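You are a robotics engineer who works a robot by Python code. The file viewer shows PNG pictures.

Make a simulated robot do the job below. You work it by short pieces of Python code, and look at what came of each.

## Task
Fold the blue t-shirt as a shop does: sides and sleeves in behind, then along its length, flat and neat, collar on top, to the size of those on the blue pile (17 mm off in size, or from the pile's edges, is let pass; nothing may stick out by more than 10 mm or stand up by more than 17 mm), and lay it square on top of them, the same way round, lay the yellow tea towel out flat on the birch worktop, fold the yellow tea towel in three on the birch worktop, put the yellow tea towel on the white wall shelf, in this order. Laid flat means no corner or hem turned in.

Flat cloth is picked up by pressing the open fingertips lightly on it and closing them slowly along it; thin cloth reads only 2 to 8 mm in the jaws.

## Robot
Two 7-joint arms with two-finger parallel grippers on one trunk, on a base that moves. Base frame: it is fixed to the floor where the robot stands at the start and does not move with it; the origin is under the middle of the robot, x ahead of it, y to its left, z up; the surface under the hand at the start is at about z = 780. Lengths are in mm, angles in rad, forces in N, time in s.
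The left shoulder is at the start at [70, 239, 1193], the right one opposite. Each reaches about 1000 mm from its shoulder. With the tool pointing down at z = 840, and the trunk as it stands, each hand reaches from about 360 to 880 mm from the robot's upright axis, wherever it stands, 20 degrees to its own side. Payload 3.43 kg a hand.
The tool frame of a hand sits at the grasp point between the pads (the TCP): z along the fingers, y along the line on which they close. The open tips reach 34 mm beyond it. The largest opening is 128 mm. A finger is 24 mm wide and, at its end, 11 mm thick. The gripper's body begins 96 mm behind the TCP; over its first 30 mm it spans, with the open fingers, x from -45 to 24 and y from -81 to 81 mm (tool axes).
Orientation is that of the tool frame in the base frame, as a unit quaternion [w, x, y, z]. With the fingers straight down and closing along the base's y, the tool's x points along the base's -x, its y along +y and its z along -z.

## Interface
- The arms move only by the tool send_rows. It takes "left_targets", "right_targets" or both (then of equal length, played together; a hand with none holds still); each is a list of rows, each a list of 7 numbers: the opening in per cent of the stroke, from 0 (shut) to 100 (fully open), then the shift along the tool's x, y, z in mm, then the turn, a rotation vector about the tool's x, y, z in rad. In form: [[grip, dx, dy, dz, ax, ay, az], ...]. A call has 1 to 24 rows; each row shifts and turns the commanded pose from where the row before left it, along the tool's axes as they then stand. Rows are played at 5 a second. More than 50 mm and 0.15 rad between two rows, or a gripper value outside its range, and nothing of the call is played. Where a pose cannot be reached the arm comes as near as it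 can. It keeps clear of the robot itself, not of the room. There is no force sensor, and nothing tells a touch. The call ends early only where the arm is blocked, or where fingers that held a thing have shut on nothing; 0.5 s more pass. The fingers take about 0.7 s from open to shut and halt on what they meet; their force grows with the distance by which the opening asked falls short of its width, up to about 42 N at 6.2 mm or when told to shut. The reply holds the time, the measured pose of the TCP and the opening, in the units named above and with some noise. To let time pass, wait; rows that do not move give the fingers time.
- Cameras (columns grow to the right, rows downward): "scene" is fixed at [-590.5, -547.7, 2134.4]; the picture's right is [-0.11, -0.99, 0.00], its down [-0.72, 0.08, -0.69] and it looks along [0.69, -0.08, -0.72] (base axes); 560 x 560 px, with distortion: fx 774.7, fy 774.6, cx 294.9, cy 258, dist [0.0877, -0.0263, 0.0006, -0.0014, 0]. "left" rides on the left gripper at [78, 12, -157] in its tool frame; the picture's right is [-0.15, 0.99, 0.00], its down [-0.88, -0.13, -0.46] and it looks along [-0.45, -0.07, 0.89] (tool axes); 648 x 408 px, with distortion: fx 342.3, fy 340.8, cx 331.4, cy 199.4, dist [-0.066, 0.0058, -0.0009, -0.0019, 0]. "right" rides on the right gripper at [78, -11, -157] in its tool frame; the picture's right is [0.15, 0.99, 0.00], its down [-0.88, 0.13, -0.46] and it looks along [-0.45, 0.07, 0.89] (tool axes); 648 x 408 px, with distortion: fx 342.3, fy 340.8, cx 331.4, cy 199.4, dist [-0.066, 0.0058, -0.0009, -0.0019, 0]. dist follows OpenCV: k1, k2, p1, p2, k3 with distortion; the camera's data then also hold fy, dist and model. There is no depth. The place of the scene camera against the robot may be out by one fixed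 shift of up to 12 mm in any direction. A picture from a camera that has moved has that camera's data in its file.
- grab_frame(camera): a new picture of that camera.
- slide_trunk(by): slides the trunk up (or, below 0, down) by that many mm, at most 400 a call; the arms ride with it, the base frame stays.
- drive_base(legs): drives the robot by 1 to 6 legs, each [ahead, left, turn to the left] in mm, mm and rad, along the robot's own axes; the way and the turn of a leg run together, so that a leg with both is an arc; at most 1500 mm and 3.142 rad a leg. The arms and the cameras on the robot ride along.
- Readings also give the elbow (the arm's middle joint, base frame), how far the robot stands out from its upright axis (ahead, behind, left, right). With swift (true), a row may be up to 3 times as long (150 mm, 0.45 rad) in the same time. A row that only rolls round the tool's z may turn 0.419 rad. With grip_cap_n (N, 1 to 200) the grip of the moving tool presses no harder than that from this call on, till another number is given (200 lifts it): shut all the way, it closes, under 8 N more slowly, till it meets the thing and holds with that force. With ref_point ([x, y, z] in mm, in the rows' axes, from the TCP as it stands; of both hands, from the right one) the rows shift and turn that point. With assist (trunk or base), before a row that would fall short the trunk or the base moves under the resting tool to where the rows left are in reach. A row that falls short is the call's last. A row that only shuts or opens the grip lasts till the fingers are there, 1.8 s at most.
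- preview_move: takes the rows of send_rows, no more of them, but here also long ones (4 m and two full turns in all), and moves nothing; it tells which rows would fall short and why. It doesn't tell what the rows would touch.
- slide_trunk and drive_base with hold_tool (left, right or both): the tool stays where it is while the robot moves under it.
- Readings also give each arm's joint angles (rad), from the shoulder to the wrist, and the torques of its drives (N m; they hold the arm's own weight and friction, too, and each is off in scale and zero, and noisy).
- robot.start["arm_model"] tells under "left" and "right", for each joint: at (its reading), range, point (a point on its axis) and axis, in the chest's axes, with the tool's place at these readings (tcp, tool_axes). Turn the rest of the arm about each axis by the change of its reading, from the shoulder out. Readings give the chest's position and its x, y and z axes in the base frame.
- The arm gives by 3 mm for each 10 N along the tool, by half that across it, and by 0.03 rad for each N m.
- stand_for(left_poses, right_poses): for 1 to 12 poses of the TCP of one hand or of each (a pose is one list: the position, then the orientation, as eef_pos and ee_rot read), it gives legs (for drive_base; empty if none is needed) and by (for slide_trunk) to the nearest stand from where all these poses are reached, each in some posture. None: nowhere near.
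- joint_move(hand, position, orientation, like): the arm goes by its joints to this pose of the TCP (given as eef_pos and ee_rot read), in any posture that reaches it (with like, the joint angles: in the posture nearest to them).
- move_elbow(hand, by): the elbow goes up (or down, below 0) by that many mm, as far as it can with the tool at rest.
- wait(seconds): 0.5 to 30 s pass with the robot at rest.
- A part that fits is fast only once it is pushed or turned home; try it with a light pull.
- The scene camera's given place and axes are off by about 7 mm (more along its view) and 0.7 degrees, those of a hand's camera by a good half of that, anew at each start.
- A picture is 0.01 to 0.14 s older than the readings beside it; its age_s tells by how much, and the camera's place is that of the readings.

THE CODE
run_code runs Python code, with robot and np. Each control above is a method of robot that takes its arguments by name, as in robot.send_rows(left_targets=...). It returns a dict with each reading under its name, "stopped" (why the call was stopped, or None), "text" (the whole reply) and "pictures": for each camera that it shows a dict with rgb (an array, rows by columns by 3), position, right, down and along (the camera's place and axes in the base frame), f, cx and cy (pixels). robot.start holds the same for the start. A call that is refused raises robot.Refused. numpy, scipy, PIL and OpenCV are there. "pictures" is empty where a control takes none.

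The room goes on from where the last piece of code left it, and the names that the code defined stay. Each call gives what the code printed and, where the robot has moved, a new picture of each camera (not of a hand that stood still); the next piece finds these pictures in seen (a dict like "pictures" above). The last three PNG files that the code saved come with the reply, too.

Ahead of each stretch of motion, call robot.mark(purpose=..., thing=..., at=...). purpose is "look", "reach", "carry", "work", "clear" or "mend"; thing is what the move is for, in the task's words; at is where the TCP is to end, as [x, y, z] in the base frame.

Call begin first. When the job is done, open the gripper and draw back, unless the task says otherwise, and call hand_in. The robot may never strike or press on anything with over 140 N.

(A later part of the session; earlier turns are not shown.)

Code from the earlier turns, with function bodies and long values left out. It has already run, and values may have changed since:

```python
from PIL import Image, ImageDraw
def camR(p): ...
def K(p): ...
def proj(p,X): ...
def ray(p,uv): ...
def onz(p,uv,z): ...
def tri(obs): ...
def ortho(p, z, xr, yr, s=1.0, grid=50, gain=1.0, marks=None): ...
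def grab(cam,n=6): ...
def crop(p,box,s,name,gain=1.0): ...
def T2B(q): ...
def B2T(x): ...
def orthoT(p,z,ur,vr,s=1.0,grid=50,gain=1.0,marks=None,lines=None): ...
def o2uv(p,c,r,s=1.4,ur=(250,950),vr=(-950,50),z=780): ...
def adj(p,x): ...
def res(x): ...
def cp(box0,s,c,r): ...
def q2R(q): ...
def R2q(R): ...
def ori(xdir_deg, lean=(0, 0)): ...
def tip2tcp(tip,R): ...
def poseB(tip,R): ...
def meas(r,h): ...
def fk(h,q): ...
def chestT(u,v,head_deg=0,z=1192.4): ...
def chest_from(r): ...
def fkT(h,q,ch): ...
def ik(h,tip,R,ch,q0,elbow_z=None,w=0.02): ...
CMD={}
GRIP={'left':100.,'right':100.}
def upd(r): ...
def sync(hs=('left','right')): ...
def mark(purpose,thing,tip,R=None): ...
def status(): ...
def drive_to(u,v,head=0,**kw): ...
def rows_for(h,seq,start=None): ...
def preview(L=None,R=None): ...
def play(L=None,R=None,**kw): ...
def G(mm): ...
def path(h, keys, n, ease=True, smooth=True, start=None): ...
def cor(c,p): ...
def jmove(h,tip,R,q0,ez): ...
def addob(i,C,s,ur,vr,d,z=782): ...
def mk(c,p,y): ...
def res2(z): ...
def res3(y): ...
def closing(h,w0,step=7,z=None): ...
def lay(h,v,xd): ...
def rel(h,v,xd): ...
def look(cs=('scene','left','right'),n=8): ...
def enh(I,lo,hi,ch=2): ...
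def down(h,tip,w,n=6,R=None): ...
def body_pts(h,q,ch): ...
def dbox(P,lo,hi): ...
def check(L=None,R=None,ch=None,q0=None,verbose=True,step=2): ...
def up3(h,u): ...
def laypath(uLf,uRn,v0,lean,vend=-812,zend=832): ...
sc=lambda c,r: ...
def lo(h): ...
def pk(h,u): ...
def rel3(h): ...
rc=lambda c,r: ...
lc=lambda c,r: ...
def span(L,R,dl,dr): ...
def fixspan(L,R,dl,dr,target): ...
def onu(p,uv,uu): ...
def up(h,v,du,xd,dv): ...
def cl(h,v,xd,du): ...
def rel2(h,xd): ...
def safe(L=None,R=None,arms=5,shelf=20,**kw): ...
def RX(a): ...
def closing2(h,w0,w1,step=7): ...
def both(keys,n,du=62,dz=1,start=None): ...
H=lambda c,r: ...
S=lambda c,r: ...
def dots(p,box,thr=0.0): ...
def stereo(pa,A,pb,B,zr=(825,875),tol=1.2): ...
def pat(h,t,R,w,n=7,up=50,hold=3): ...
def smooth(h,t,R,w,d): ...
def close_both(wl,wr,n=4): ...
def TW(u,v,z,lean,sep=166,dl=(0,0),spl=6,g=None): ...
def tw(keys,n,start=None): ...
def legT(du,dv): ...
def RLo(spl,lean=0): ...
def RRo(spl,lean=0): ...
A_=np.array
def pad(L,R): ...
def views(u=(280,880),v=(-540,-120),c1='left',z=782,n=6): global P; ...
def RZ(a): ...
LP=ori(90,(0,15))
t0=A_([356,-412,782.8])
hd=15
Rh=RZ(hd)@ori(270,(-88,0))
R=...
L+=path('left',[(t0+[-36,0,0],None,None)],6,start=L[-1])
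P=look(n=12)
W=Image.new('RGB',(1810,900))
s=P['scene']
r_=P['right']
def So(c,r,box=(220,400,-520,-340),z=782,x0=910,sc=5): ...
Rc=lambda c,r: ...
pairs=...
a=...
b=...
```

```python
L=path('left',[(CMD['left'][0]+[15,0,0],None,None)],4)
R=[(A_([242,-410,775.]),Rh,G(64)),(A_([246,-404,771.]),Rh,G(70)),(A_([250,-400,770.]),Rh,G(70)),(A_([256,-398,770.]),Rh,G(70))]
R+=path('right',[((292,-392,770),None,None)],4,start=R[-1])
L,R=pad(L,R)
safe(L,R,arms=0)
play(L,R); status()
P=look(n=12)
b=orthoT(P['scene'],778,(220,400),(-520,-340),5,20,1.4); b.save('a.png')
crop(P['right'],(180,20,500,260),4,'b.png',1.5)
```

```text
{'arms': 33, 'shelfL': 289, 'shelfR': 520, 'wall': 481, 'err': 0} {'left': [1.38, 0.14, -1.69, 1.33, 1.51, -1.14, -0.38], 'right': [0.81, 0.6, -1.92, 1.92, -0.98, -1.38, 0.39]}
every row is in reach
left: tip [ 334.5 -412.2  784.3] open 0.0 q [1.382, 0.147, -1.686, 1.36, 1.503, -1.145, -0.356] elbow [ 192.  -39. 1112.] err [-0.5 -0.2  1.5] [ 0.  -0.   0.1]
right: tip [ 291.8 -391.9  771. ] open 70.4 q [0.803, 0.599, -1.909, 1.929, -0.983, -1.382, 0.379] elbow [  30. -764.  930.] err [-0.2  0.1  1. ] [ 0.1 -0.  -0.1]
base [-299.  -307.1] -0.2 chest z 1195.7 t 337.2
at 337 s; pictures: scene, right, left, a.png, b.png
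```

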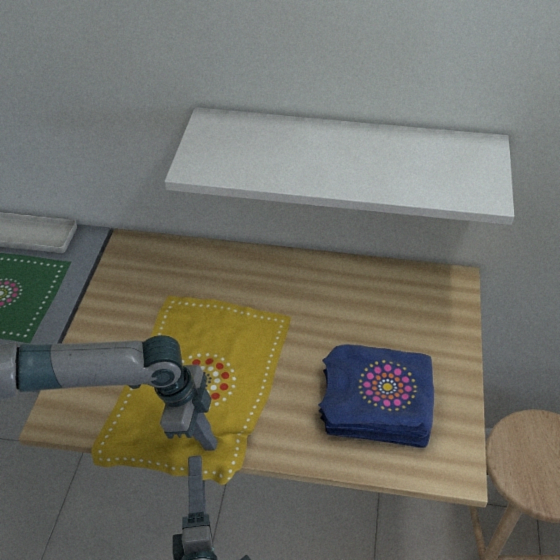

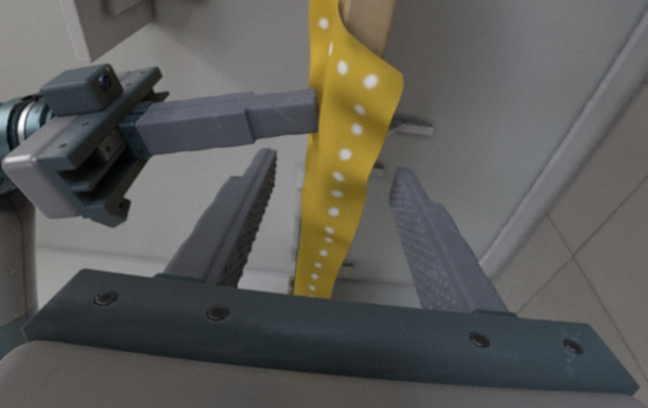

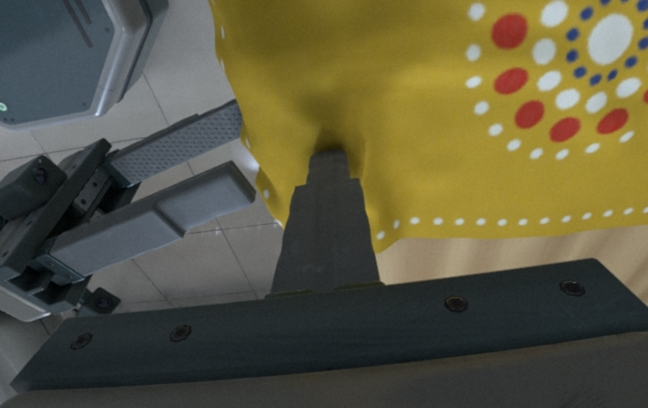

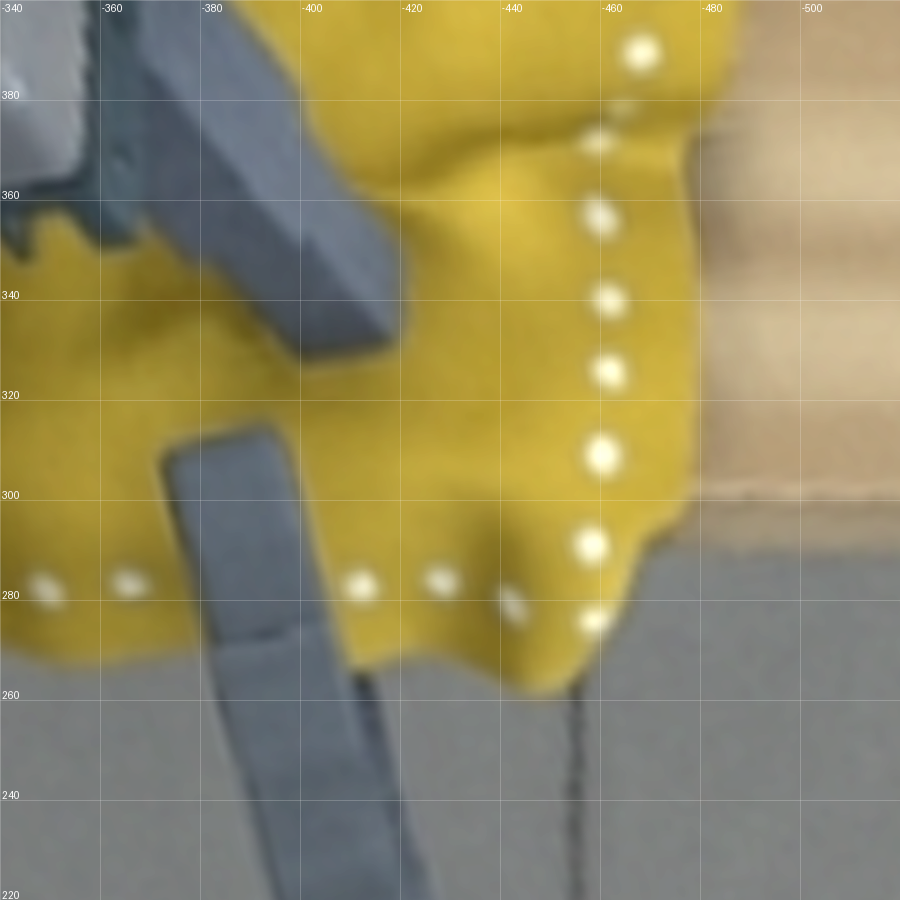

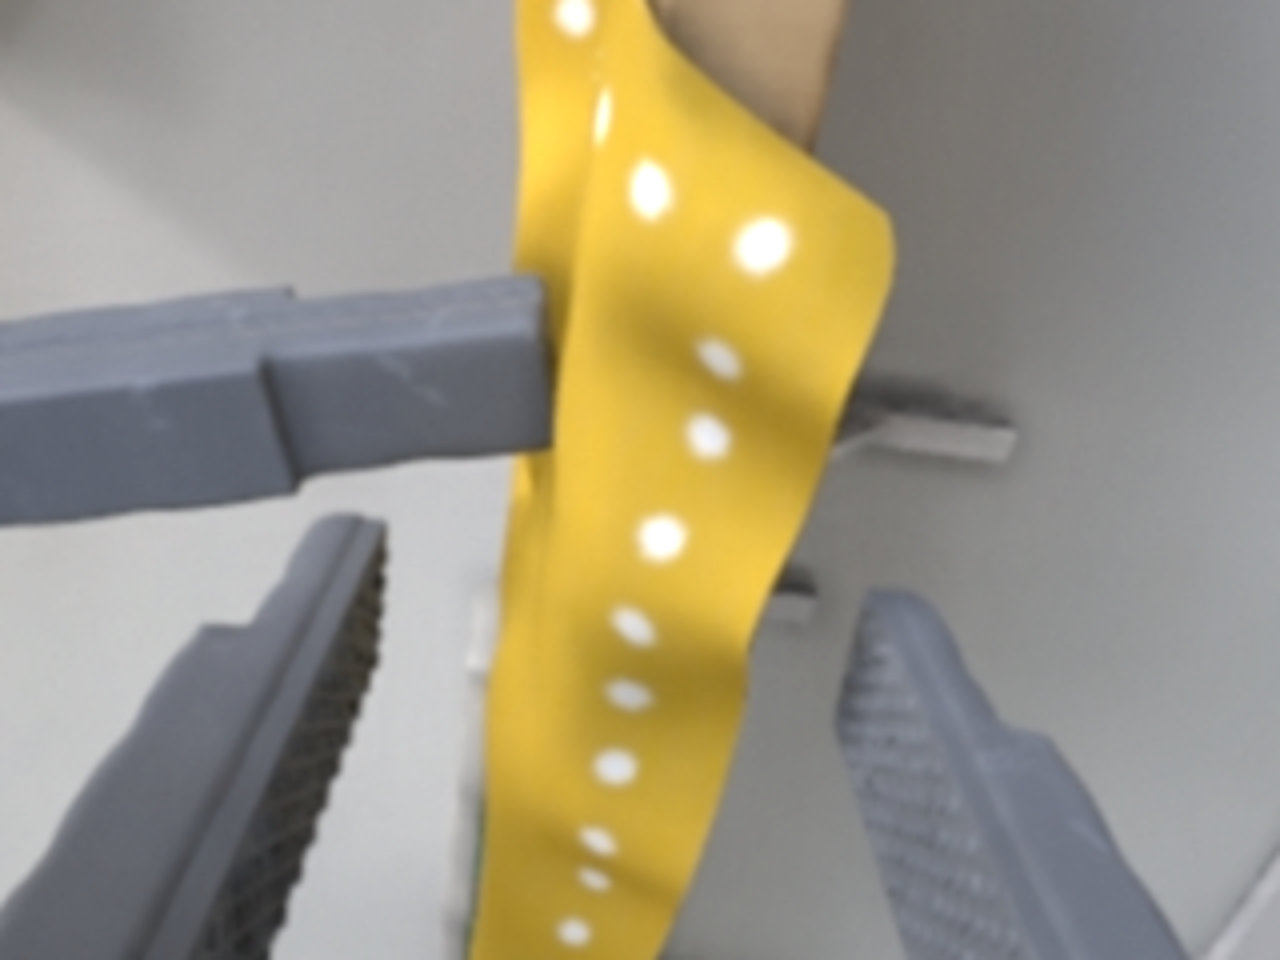

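```python
seq=[(292,773,56),(291,775,44),(288,776,34),(285,778,24),(284,780,15),(285,781,8),(286,781,4),(286,781,4)]
R=[(A_([u,-392,z]),Rh,G(w)) for u,z,w in seq]
safe(None,R,arms=0)
play(R=R); status()
P=look(n=6)
crop(P['right'],(180,20,500,260),4,'a.png',1.5)
R=path('right',[((289,-425,781),None,None),((290,-458,781),None,None)],9)
safe(None,R,arms=0)
```

```text
{'arms': 30, 'shelfL': 293, 'shelfR': 517, 'wall': 485, 'err': 0} {'left': [1.38, 0.15, -1.69, 1.36, 1.5, -1.14, -0.36], 'right': [0.81, 0.61, -1.91, 1.96, -0.97, -1.39, 0.36]}
every row is in reach
left: tip [ 334.5 -412.2  784.3] open 0.0 q [1.382, 0.147, -1.686, 1.36, 1.503, -1.145, -0.356] elbow [ 192.  -39. 1112.] err [-0.5 -0.2  1.5] [ 0.  -0.   0.1]
right: tip [ 286.  -392.1  782.2] open 4.0 q [0.803, 0.611, -1.902, 1.972, -0.977, -1.393, 0.346] elbow [  28. -769.  933.] err [-0.  -0.1  1.2] [ 0.  -0.2 -0.1]
base [-299.  -307.1] -0.2 chest z 1195.7 t 339.1
{'arms': 30, 'shelfL': 293, 'shelfR': 514, 'wall': 485, 'err': 0} {'left': [1.38, 0.15, -1.69, 1.36, 1.5, -1.14, -0.36], 'right': [0.83, 0.75, -1.93, 1.98, -1.03, -1.32, 0.46]}
every row is in reach
at 340 s; pictures: scene, right, a.png
```

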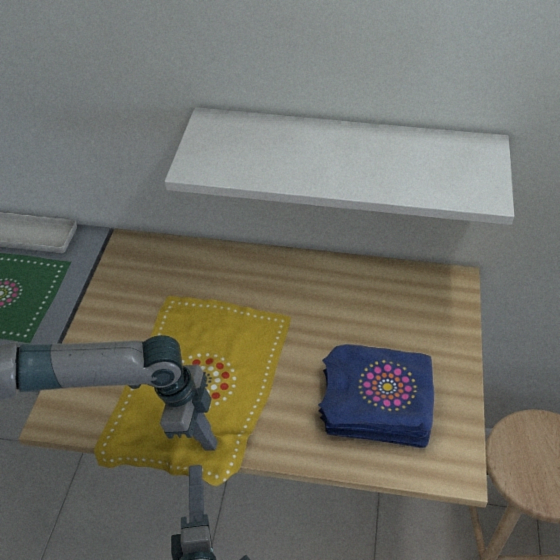

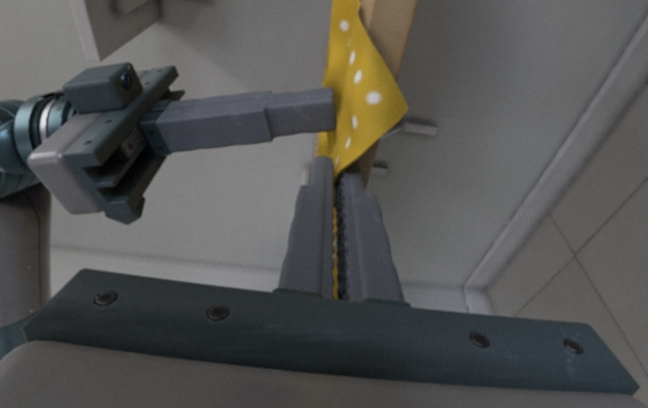

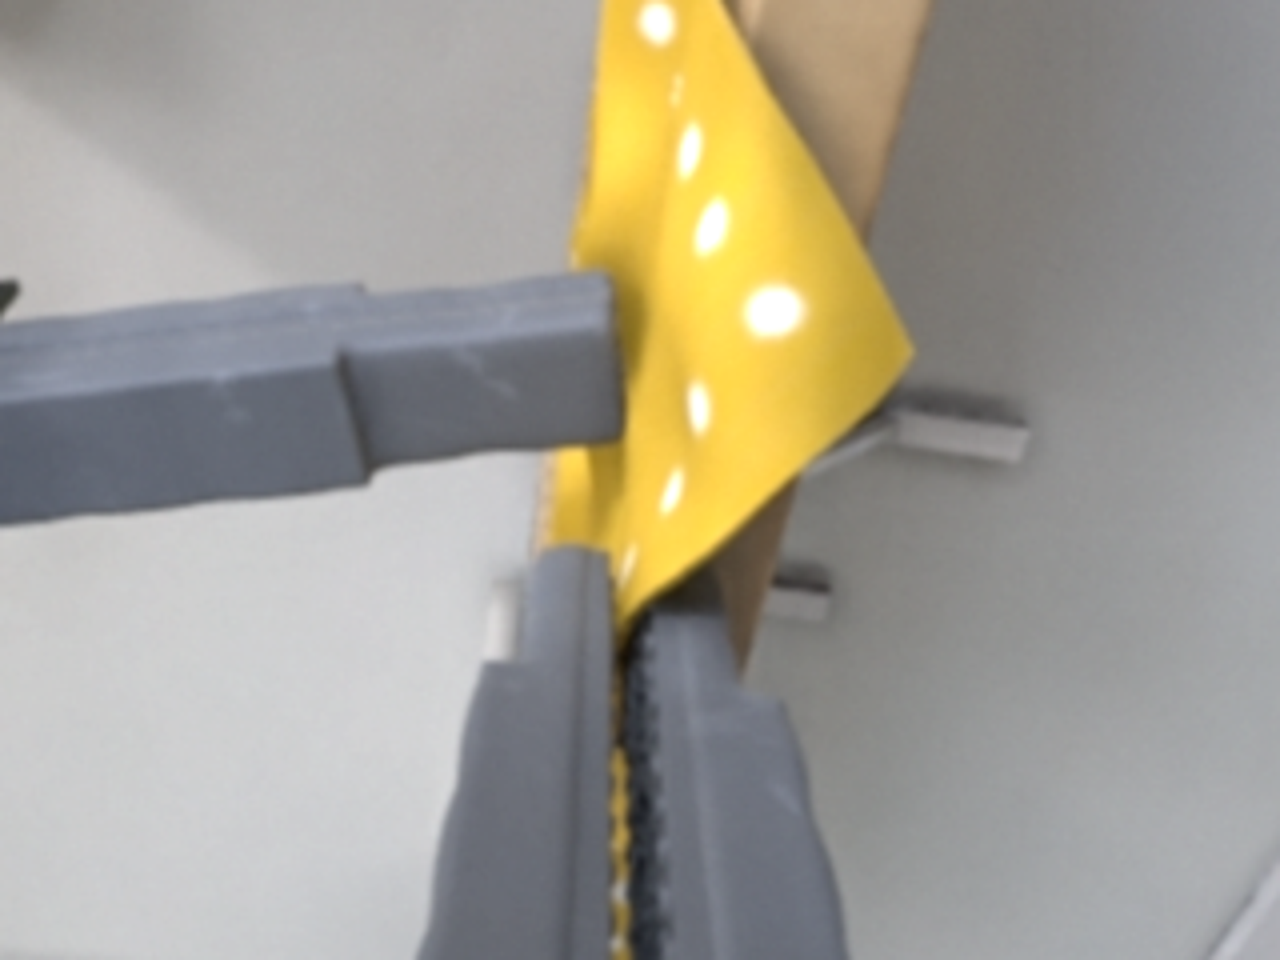

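```python
play(R=R)
t=CMD['right'][0]
P=look(n=6); crop(P['right'],(180,20,500,260),4,'a.png',1.5)
orthoT(P['scene'],782,(220,400),(-520,-340),5,20,1.4).save('b.png'); status()
```

```text
left: tip [ 334.5 -412.3  784.3] open 0.0 q [1.382, 0.147, -1.686, 1.36, 1.503, -1.145, -0.356] elbow [ 192.  -39. 1112.] err [-0.5 -0.3  1.5] [ 0.  -0.   0.1]
right: tip [ 289.5 -458.   781.6] open 4.0 q [0.824, 0.754, -1.925, 1.99, -1.033, -1.323, 0.449] elbow [   7. -819.  961.] err [-0.5 -0.   0.6] [ 0. -0.  0.]
base [-299.  -307.1] -0.2 chest z 1195.3 t 342.0
at 342 s; pictures: scene, right, a.png, b.png
```

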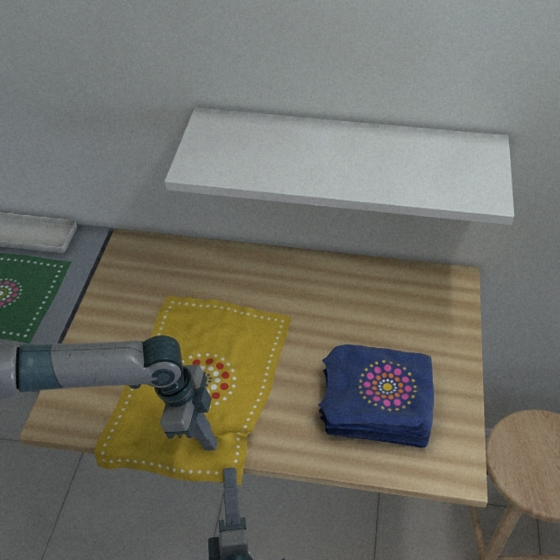

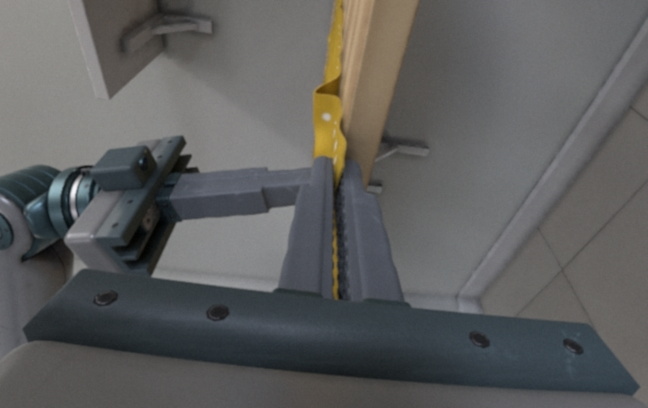

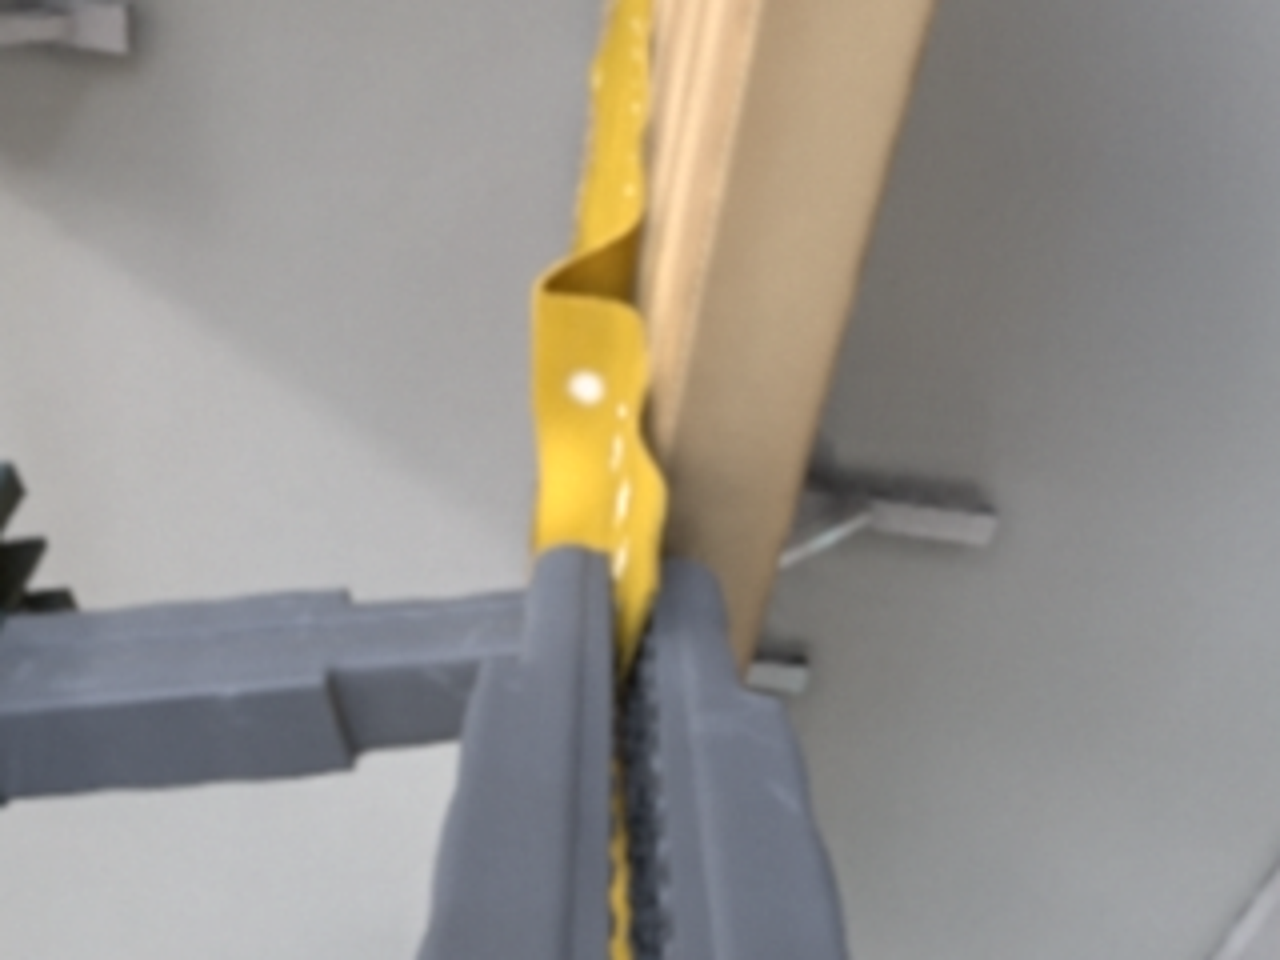

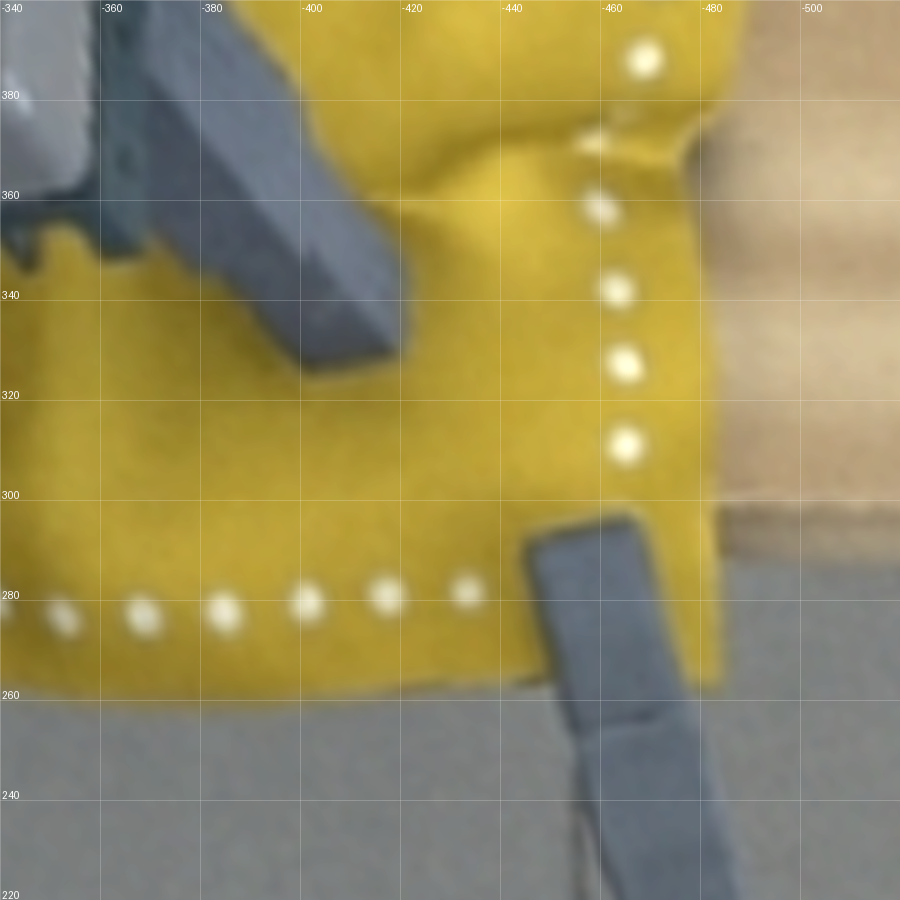

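```python
status()
import inspect
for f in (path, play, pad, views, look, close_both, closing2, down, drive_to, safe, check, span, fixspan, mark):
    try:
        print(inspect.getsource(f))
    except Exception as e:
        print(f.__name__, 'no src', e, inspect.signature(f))
```

```text
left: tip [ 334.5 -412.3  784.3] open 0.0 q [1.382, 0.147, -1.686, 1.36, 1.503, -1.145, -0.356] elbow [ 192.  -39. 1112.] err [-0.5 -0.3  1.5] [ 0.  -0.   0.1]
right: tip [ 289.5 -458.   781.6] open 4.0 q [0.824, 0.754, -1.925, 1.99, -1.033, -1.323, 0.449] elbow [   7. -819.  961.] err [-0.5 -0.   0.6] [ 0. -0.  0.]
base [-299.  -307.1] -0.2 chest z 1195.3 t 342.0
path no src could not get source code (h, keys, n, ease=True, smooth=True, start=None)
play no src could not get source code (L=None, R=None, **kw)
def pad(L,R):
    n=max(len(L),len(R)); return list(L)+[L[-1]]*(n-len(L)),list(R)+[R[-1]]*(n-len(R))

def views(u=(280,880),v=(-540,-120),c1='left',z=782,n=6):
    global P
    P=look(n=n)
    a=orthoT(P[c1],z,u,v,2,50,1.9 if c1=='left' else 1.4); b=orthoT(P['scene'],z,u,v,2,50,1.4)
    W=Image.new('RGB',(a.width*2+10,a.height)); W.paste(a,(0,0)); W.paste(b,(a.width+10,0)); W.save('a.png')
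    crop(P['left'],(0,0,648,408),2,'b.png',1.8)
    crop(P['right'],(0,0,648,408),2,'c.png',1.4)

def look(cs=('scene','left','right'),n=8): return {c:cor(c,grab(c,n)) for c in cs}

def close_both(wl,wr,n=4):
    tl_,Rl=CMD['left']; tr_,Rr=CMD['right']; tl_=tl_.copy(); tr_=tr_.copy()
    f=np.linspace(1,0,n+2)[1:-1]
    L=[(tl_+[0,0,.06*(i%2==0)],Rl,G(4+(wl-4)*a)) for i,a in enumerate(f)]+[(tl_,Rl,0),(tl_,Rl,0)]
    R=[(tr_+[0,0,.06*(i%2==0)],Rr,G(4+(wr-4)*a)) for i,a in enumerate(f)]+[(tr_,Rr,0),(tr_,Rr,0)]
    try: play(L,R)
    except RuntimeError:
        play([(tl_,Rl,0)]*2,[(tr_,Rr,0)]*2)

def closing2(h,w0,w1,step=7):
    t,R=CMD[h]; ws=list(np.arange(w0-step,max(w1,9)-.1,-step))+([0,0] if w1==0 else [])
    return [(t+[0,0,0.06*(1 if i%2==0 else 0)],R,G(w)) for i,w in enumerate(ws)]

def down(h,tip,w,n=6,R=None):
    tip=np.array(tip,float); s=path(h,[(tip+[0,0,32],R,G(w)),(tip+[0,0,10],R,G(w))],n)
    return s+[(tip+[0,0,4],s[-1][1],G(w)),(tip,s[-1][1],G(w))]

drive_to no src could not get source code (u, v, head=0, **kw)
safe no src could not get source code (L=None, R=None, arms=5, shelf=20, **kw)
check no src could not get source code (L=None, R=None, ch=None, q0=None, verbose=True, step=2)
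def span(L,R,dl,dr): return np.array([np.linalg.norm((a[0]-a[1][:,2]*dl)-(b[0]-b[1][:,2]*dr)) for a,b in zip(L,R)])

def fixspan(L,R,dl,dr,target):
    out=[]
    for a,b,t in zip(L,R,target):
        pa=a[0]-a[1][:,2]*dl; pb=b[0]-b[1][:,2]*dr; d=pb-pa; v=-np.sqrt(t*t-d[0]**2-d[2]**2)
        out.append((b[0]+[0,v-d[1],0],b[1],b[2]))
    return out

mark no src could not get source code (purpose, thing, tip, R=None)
at 342 s; pictures: none, as the robot has not moved
```

```python
views((230,780),(-560,-130),'left',782,4)
print(CMD, GRIP)
```

```text
{'left': (array([ 335. , -412. ,  782.8]), array([[ 0.  ,  1.  ,  0.  ],
       [ 0.97,  0.  , -0.26],
       [-0.26,  0.  , -0.97]])), 'right': (array([ 290., -458.,  781.]), array([[ 0.26, -0.03,  0.97],
       [-0.97, -0.01,  0.26],
       [-0.  , -1.  , -0.03]]))} {'left': 0.0, 'right': 3.125}
at 342 s; pictures: a.png, b.png, c.png
```

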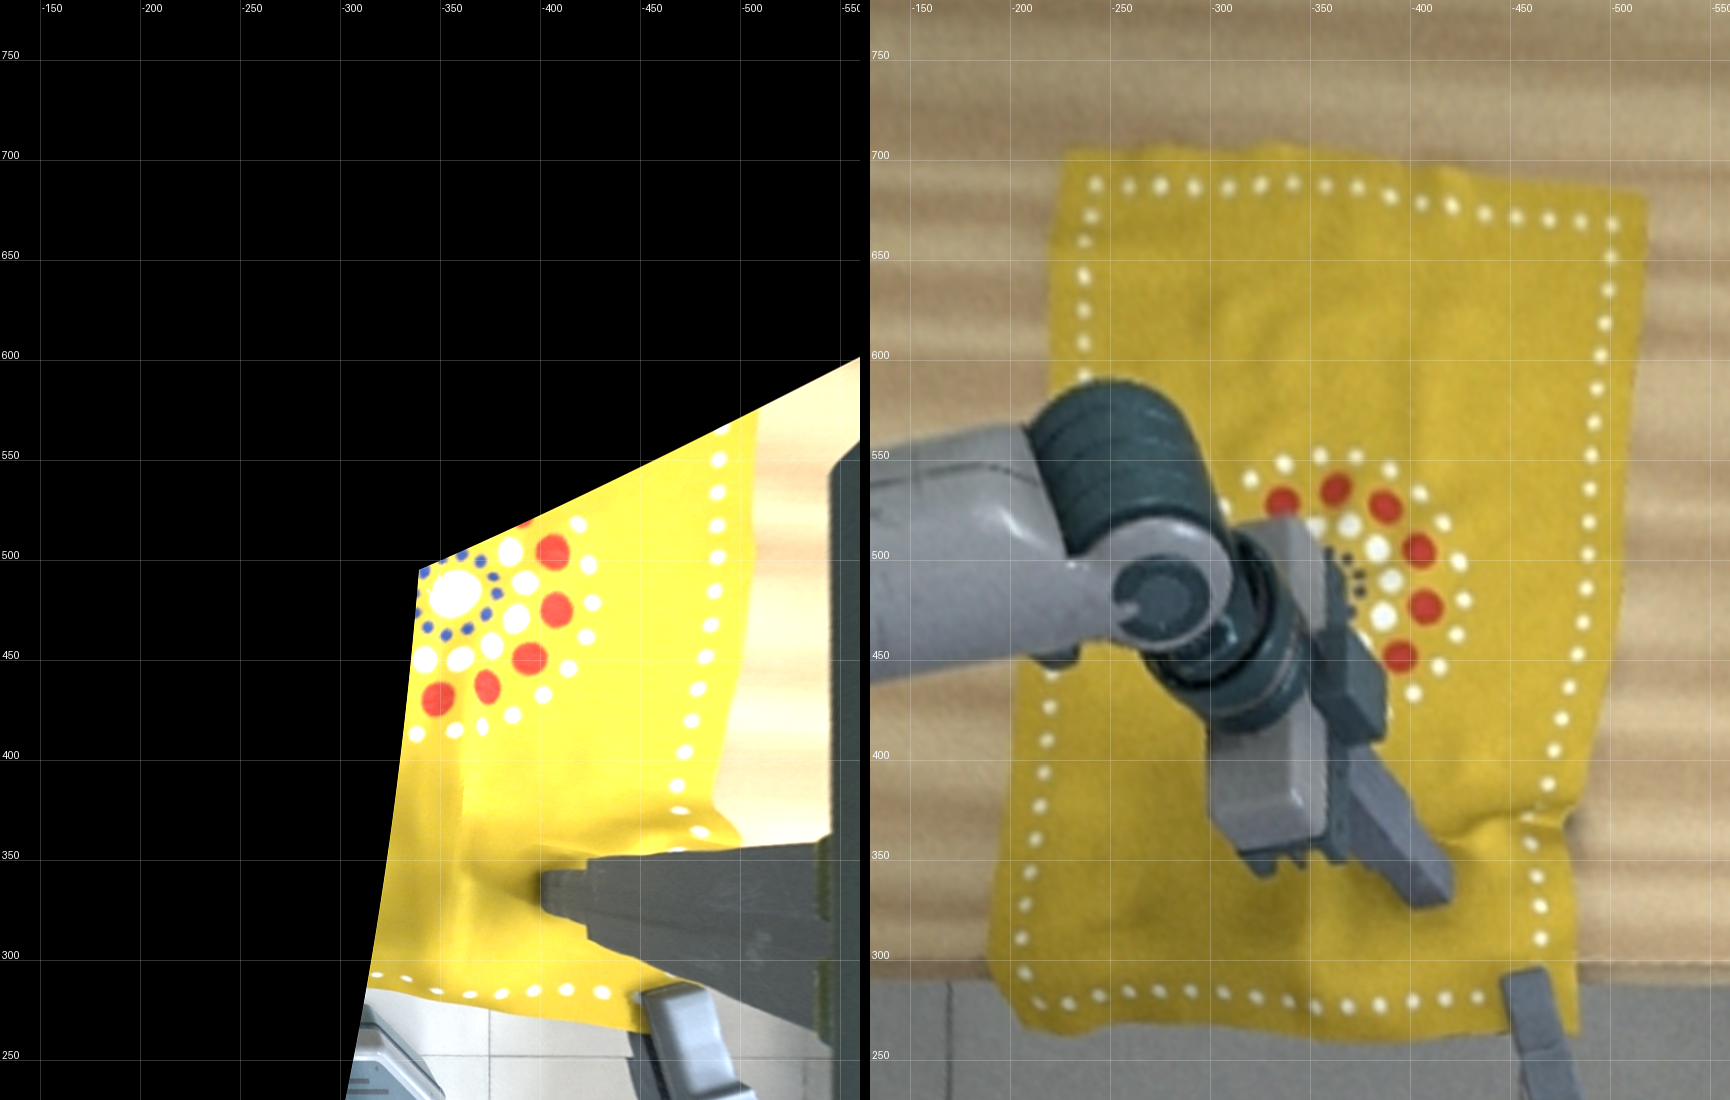

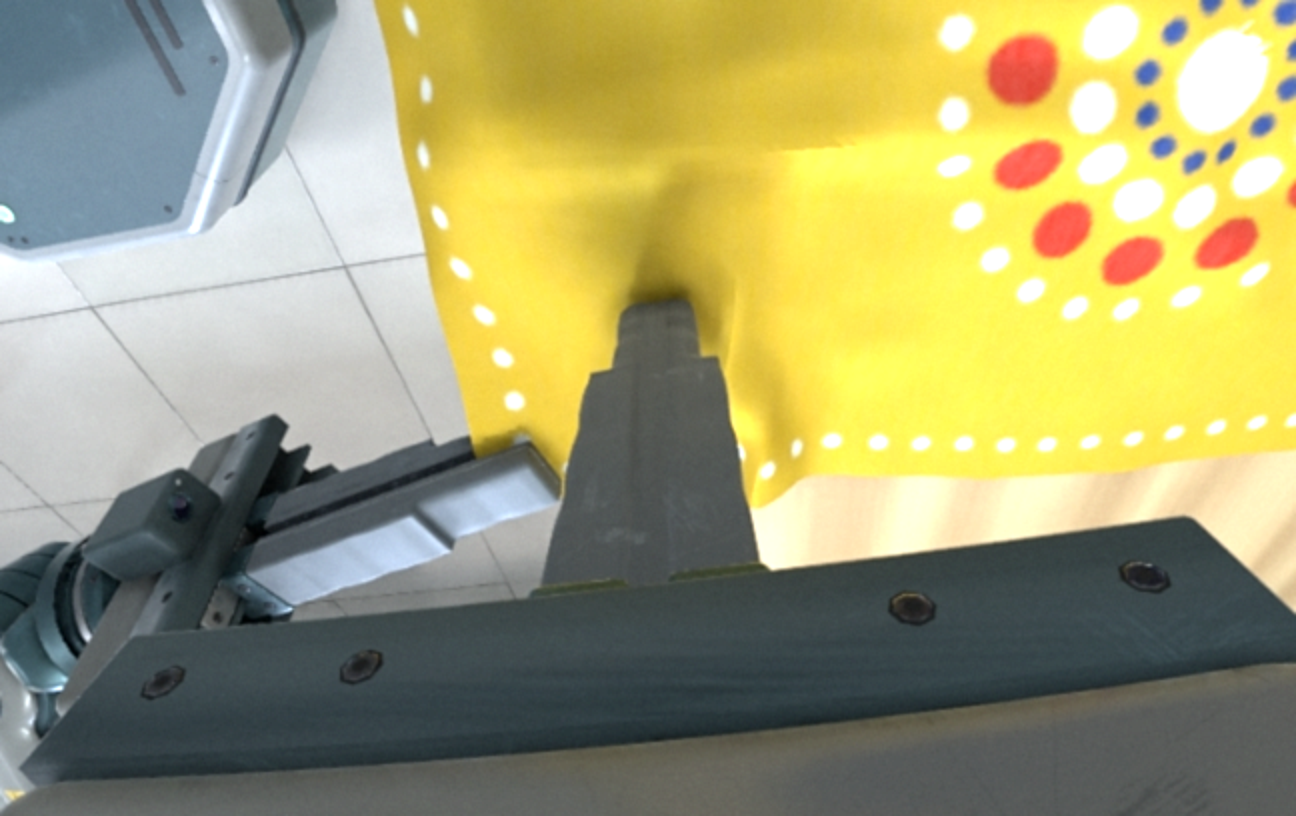

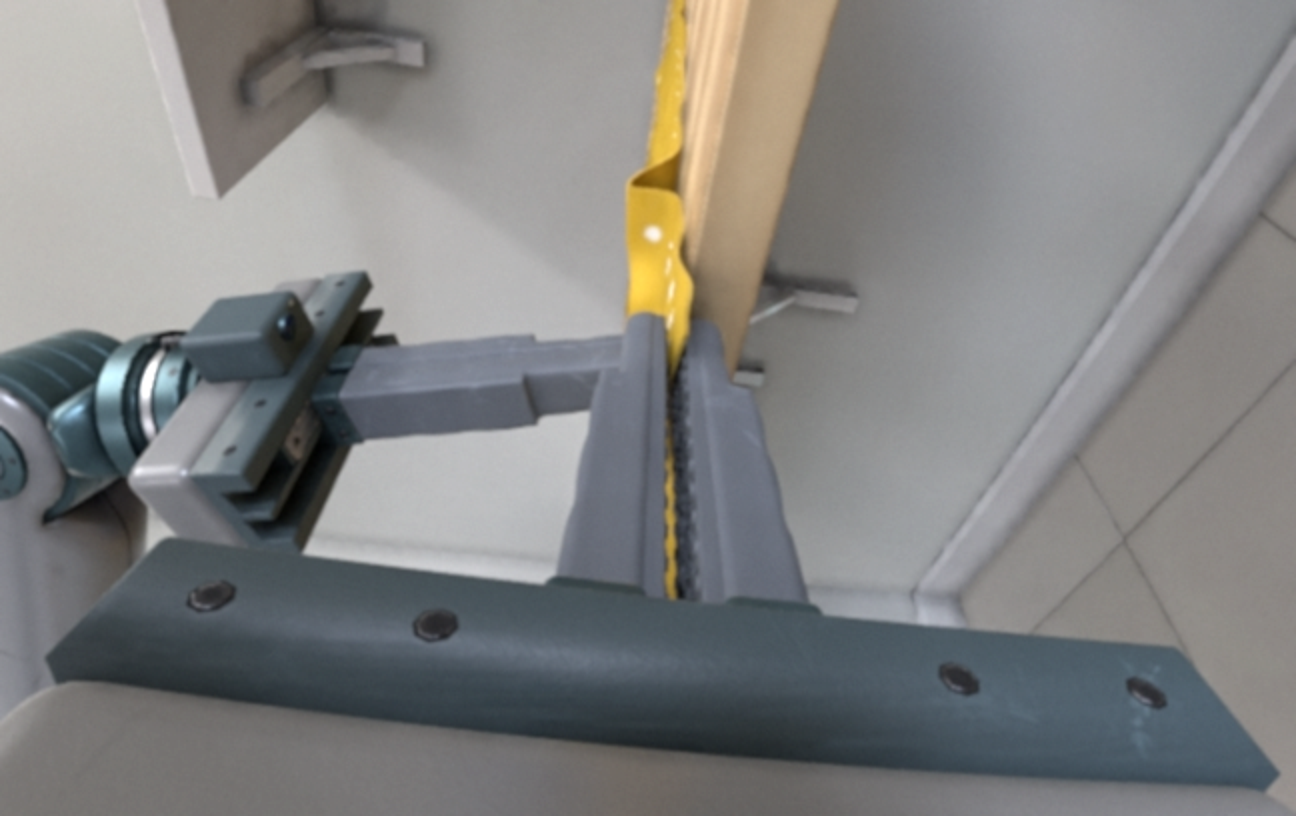

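```python
tr_,Rr=CMD['right']; tr_=tr_.copy()
mark('work','yellow tea towel',tr_,Rr)
t2=tr_+[0,-5,0]
try:
    play(R=[(t2,Rr,G(4)),(t2,Rr,0),(t2+[0,0,.05],Rr,0),(t2,Rr,0),(t2+[0,0,.05],Rr,0)])
except RuntimeError as e: print(e)
status()
t3=t2+Rr[:,2]*-48
mark('clear','yellow tea towel',t3,Rr)
play(R=[(t2,Rr,G(36))]+path('right',[(t3,Rr,G(40))],3,start=(t2,Rr,G(36))))
status()
views((230,780),(-560,-130),'left',782,4)
```

```text
left: tip [ 334.5 -412.3  784.3] open 0.0 q [1.382, 0.147, -1.686, 1.36, 1.503, -1.145, -0.356] elbow [ 192.  -39. 1112.] err [-0.5 -0.3  1.5] [ 0.  -0.   0.1]
right: tip [ 289.8 -462.8  781.6] open 1.9 q [0.824, 0.764, -1.925, 1.99, -1.038, -1.316, 0.457] elbow [   5. -823.  963.] err [-0.2  0.2  0.5] [0.1 0.1 0. ]
base [-299.  -307.1] -0.2 chest z 1195.3 t 343.2
left: tip [ 334.6 -412.3  784.3] open 0.0 q [1.382, 0.147, -1.684, 1.36, 1.504, -1.145, -0.358] elbow [ 192.  -39. 1111.] err [-0.4 -0.3  1.5] [ 0.  -0.   0.1]
right: tip [ 243.7 -475.5  783.4] open 39.8 q [0.771, 0.812, -1.962, 2.07, -1.115, -1.379, 0.436] elbow [ -18. -838.  960.] err [ 0.1 -0.1  0.7] [ 0.1 -0.3 -0. ]
base [-299.  -307.1] -0.2 chest z 1195.1 t 344.9
at 345 s; pictures: scene, right, a.png, b.png, c.png
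```

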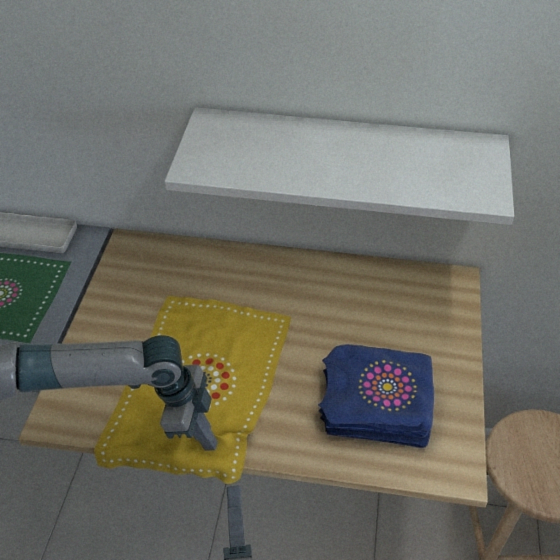

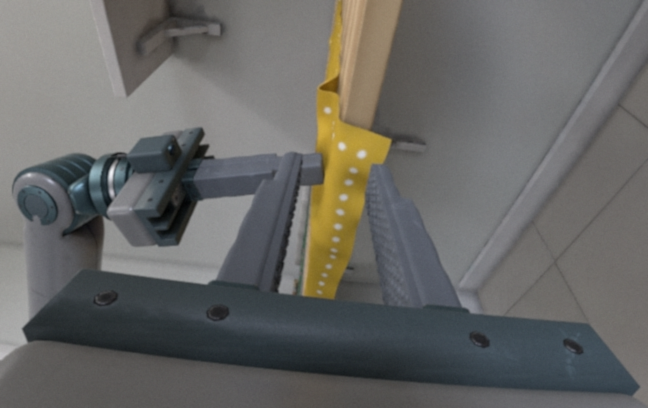

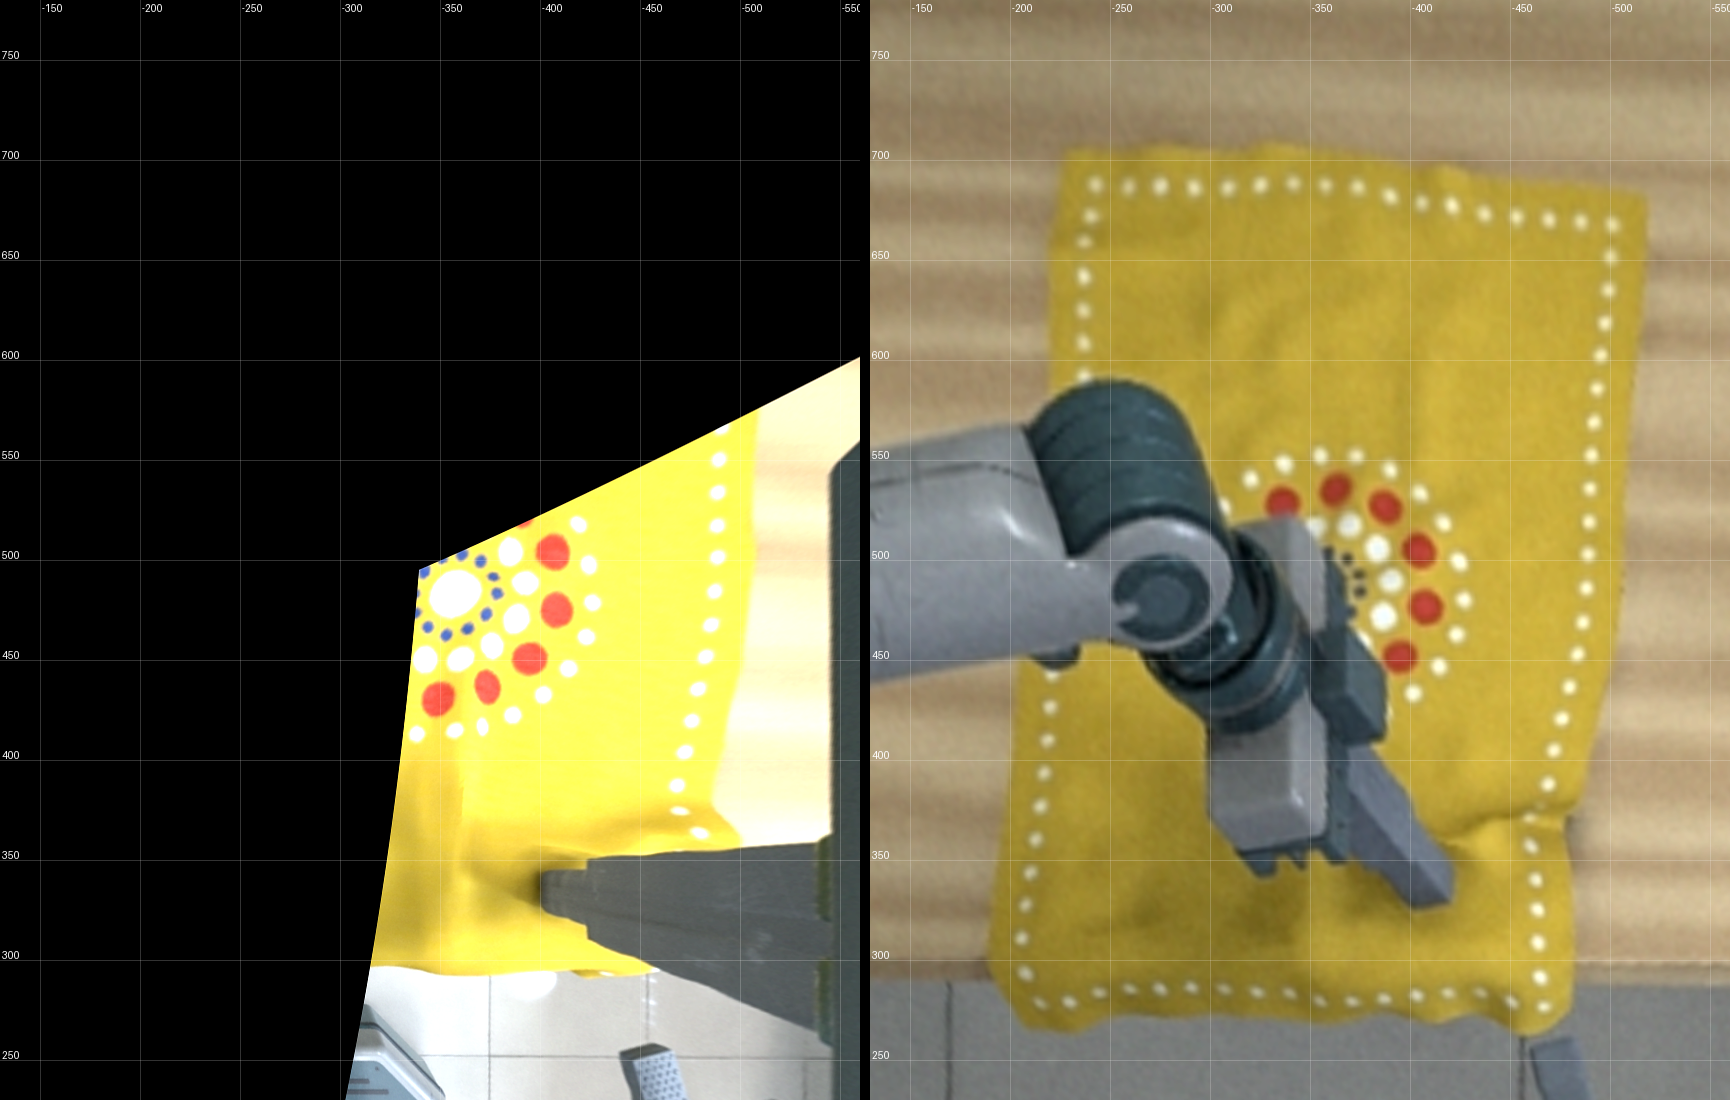

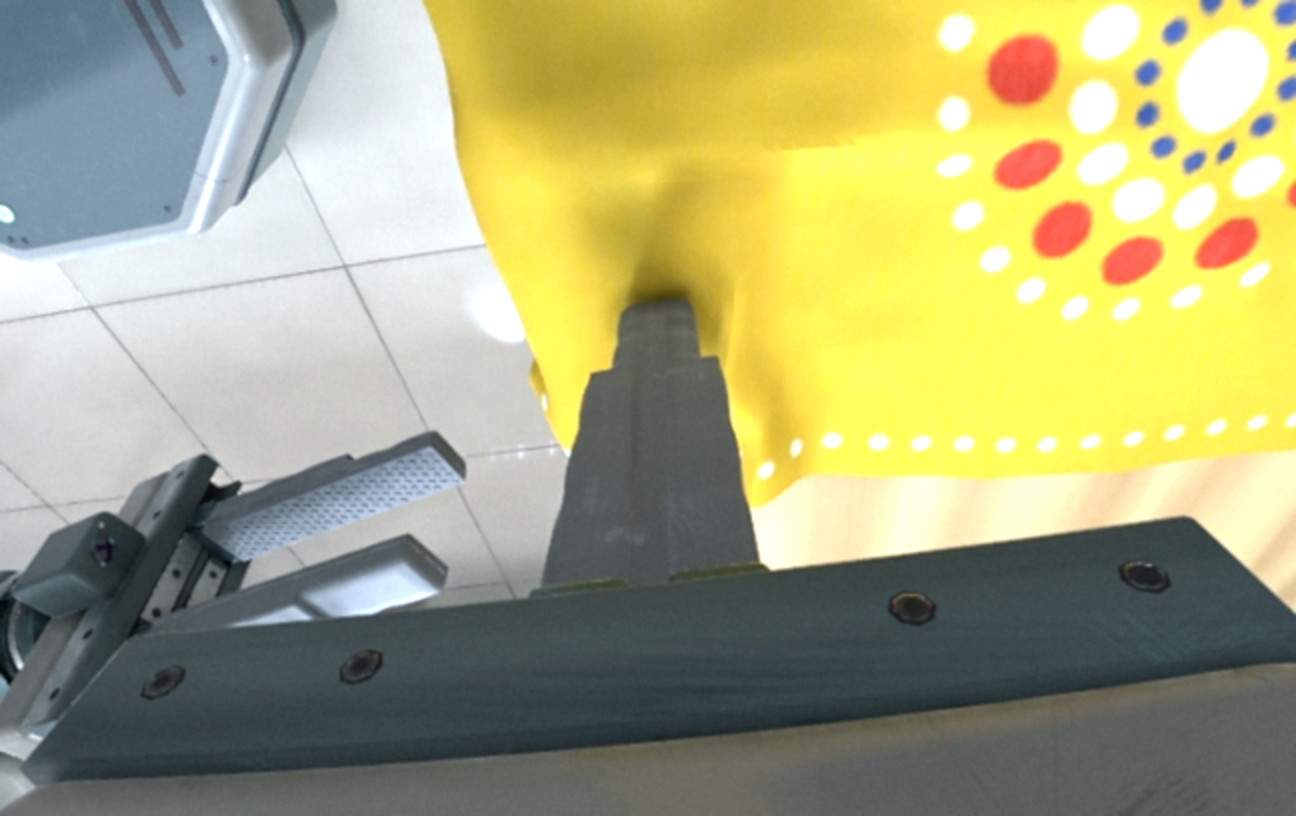

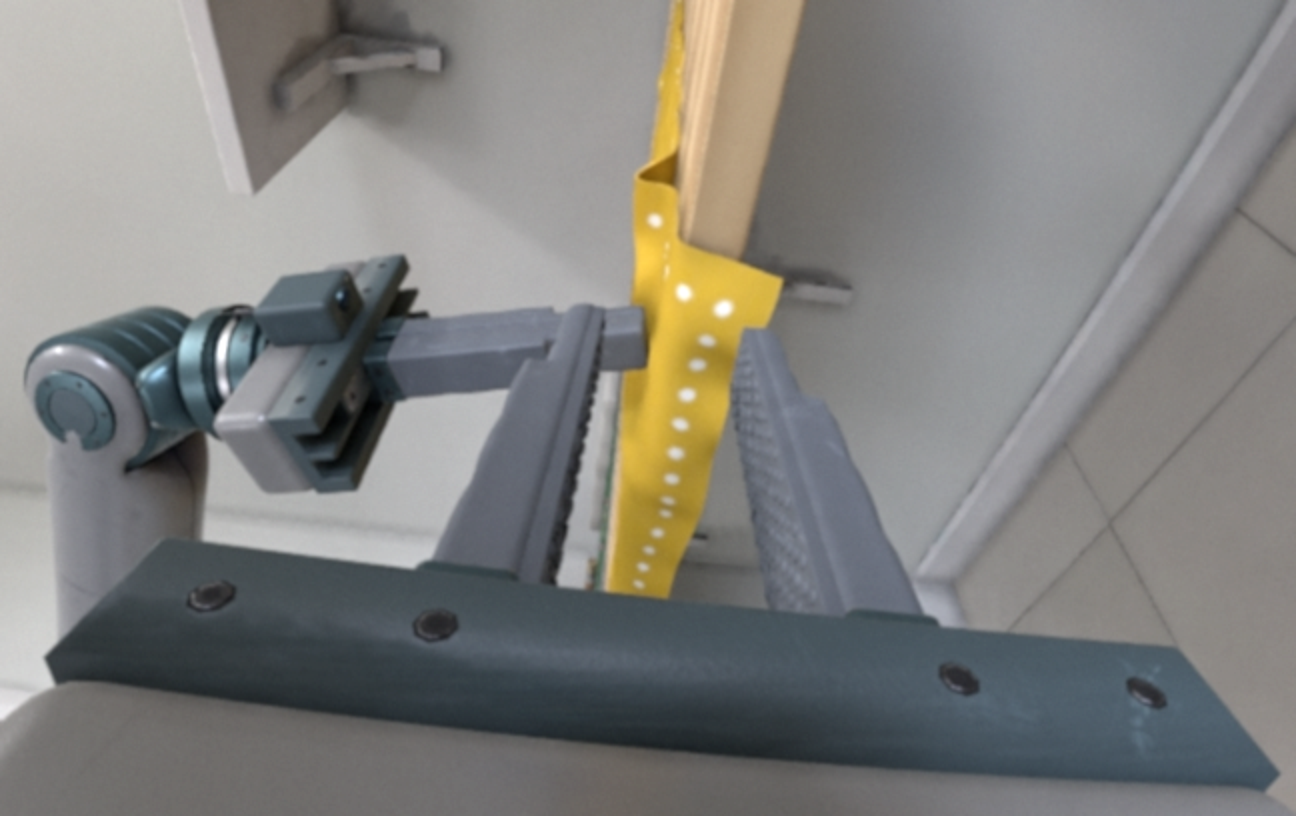

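```python
RLf=ori(0,(-20,0)); RRf=ori(180,(-20,0))
tl_,Rl=CMD['left']; tr_,Rr=CMD['right']
L=path('left',[(tl_+[0,3,30],Rl,0),(A_([390,-300,850.]),ori(50,(-8,8)),G(10)),(A_([468,-217,845.]),RLf,G(20))],20)
R=path('right',[(A_([243,-490,822.]),RZ(10)@ori(270,(-70,0)),G(36)),(A_([340,-490,855.]),ori(235,(-42,0)),G(28)),(A_([451,-459,845.]),RRf,G(20))],20)
print(check(L,R)); print(safe(L,R)); print(preview(L,R))
ch=chestT(-87,-340,0,1195)
L2=path('left',[(A_([681,-252,783.2]),RLf,G(20)),(A_([746,-258,783.2]),RLf,G(20))],8,start=(A_([680,-250,845.]),RLf,G(20)))
R2=path('right',[(A_([663,-490,783.2]),RRf,G(20)),(A_([735,-496,783.2]),RRf,G(20))],8,start=(A_([663,-492,845.]),RRf,G(20)))
print(check(L2,R2,ch=ch))
```

```text
{'arms': 58, 'shelfL': 184, 'shelfR': 254, 'wall': 407, 'err': 0} {'left': [1.58, 0.35, -1.87, 1.4, 1.3, -1.13, -1.97], 'right': [1.14, 0.45, -1.13, 1.52, 0.89, -1.56, 0.91]}
{'left': array([ 1.58,  0.35, -1.87,  1.4 ,  1.3 , -1.13, -1.97]), 'right': array([ 1.14,  0.45, -1.13,  1.52,  0.89, -1.56,  0.91])}
{'arms': 58, 'shelfL': 184, 'shelfR': 254, 'wall': 407, 'err': 0} {'left': [1.58, 0.35, -1.87, 1.4, 1.3, -1.13, -1.97], 'right': [1.14, 0.45, -1.13, 1.52, 0.89, -1.56, 0.91]}
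every row is in reach
{'left': array([ 1.58,  0.35, -1.87,  1.4 ,  1.3 , -1.13, -1.97]), 'right': array([ 1.14,  0.45, -1.13,  1.52,  0.89, -1.56,  0.91])}
every row is in reach
{'arms': 56, 'shelfL': 46, 'shelfR': 56, 'wall': 129, 'err': 0} {'left': [1.47, 0.17, -1.91, 0.95, 1.41, -1.0, -2.23], 'right': [0.99, 0.22, -0.75, 1.1, 0.57, -1.5, 0.53]}
{'left': array([ 1.47,  0.17, -1.91,  0.95,  1.41, -1.  , -2.23]), 'right': array([ 0.99,  0.22, -0.75,  1.1 ,  0.57, -1.5 ,  0.53])}
at 345 s; pictures: scene
```

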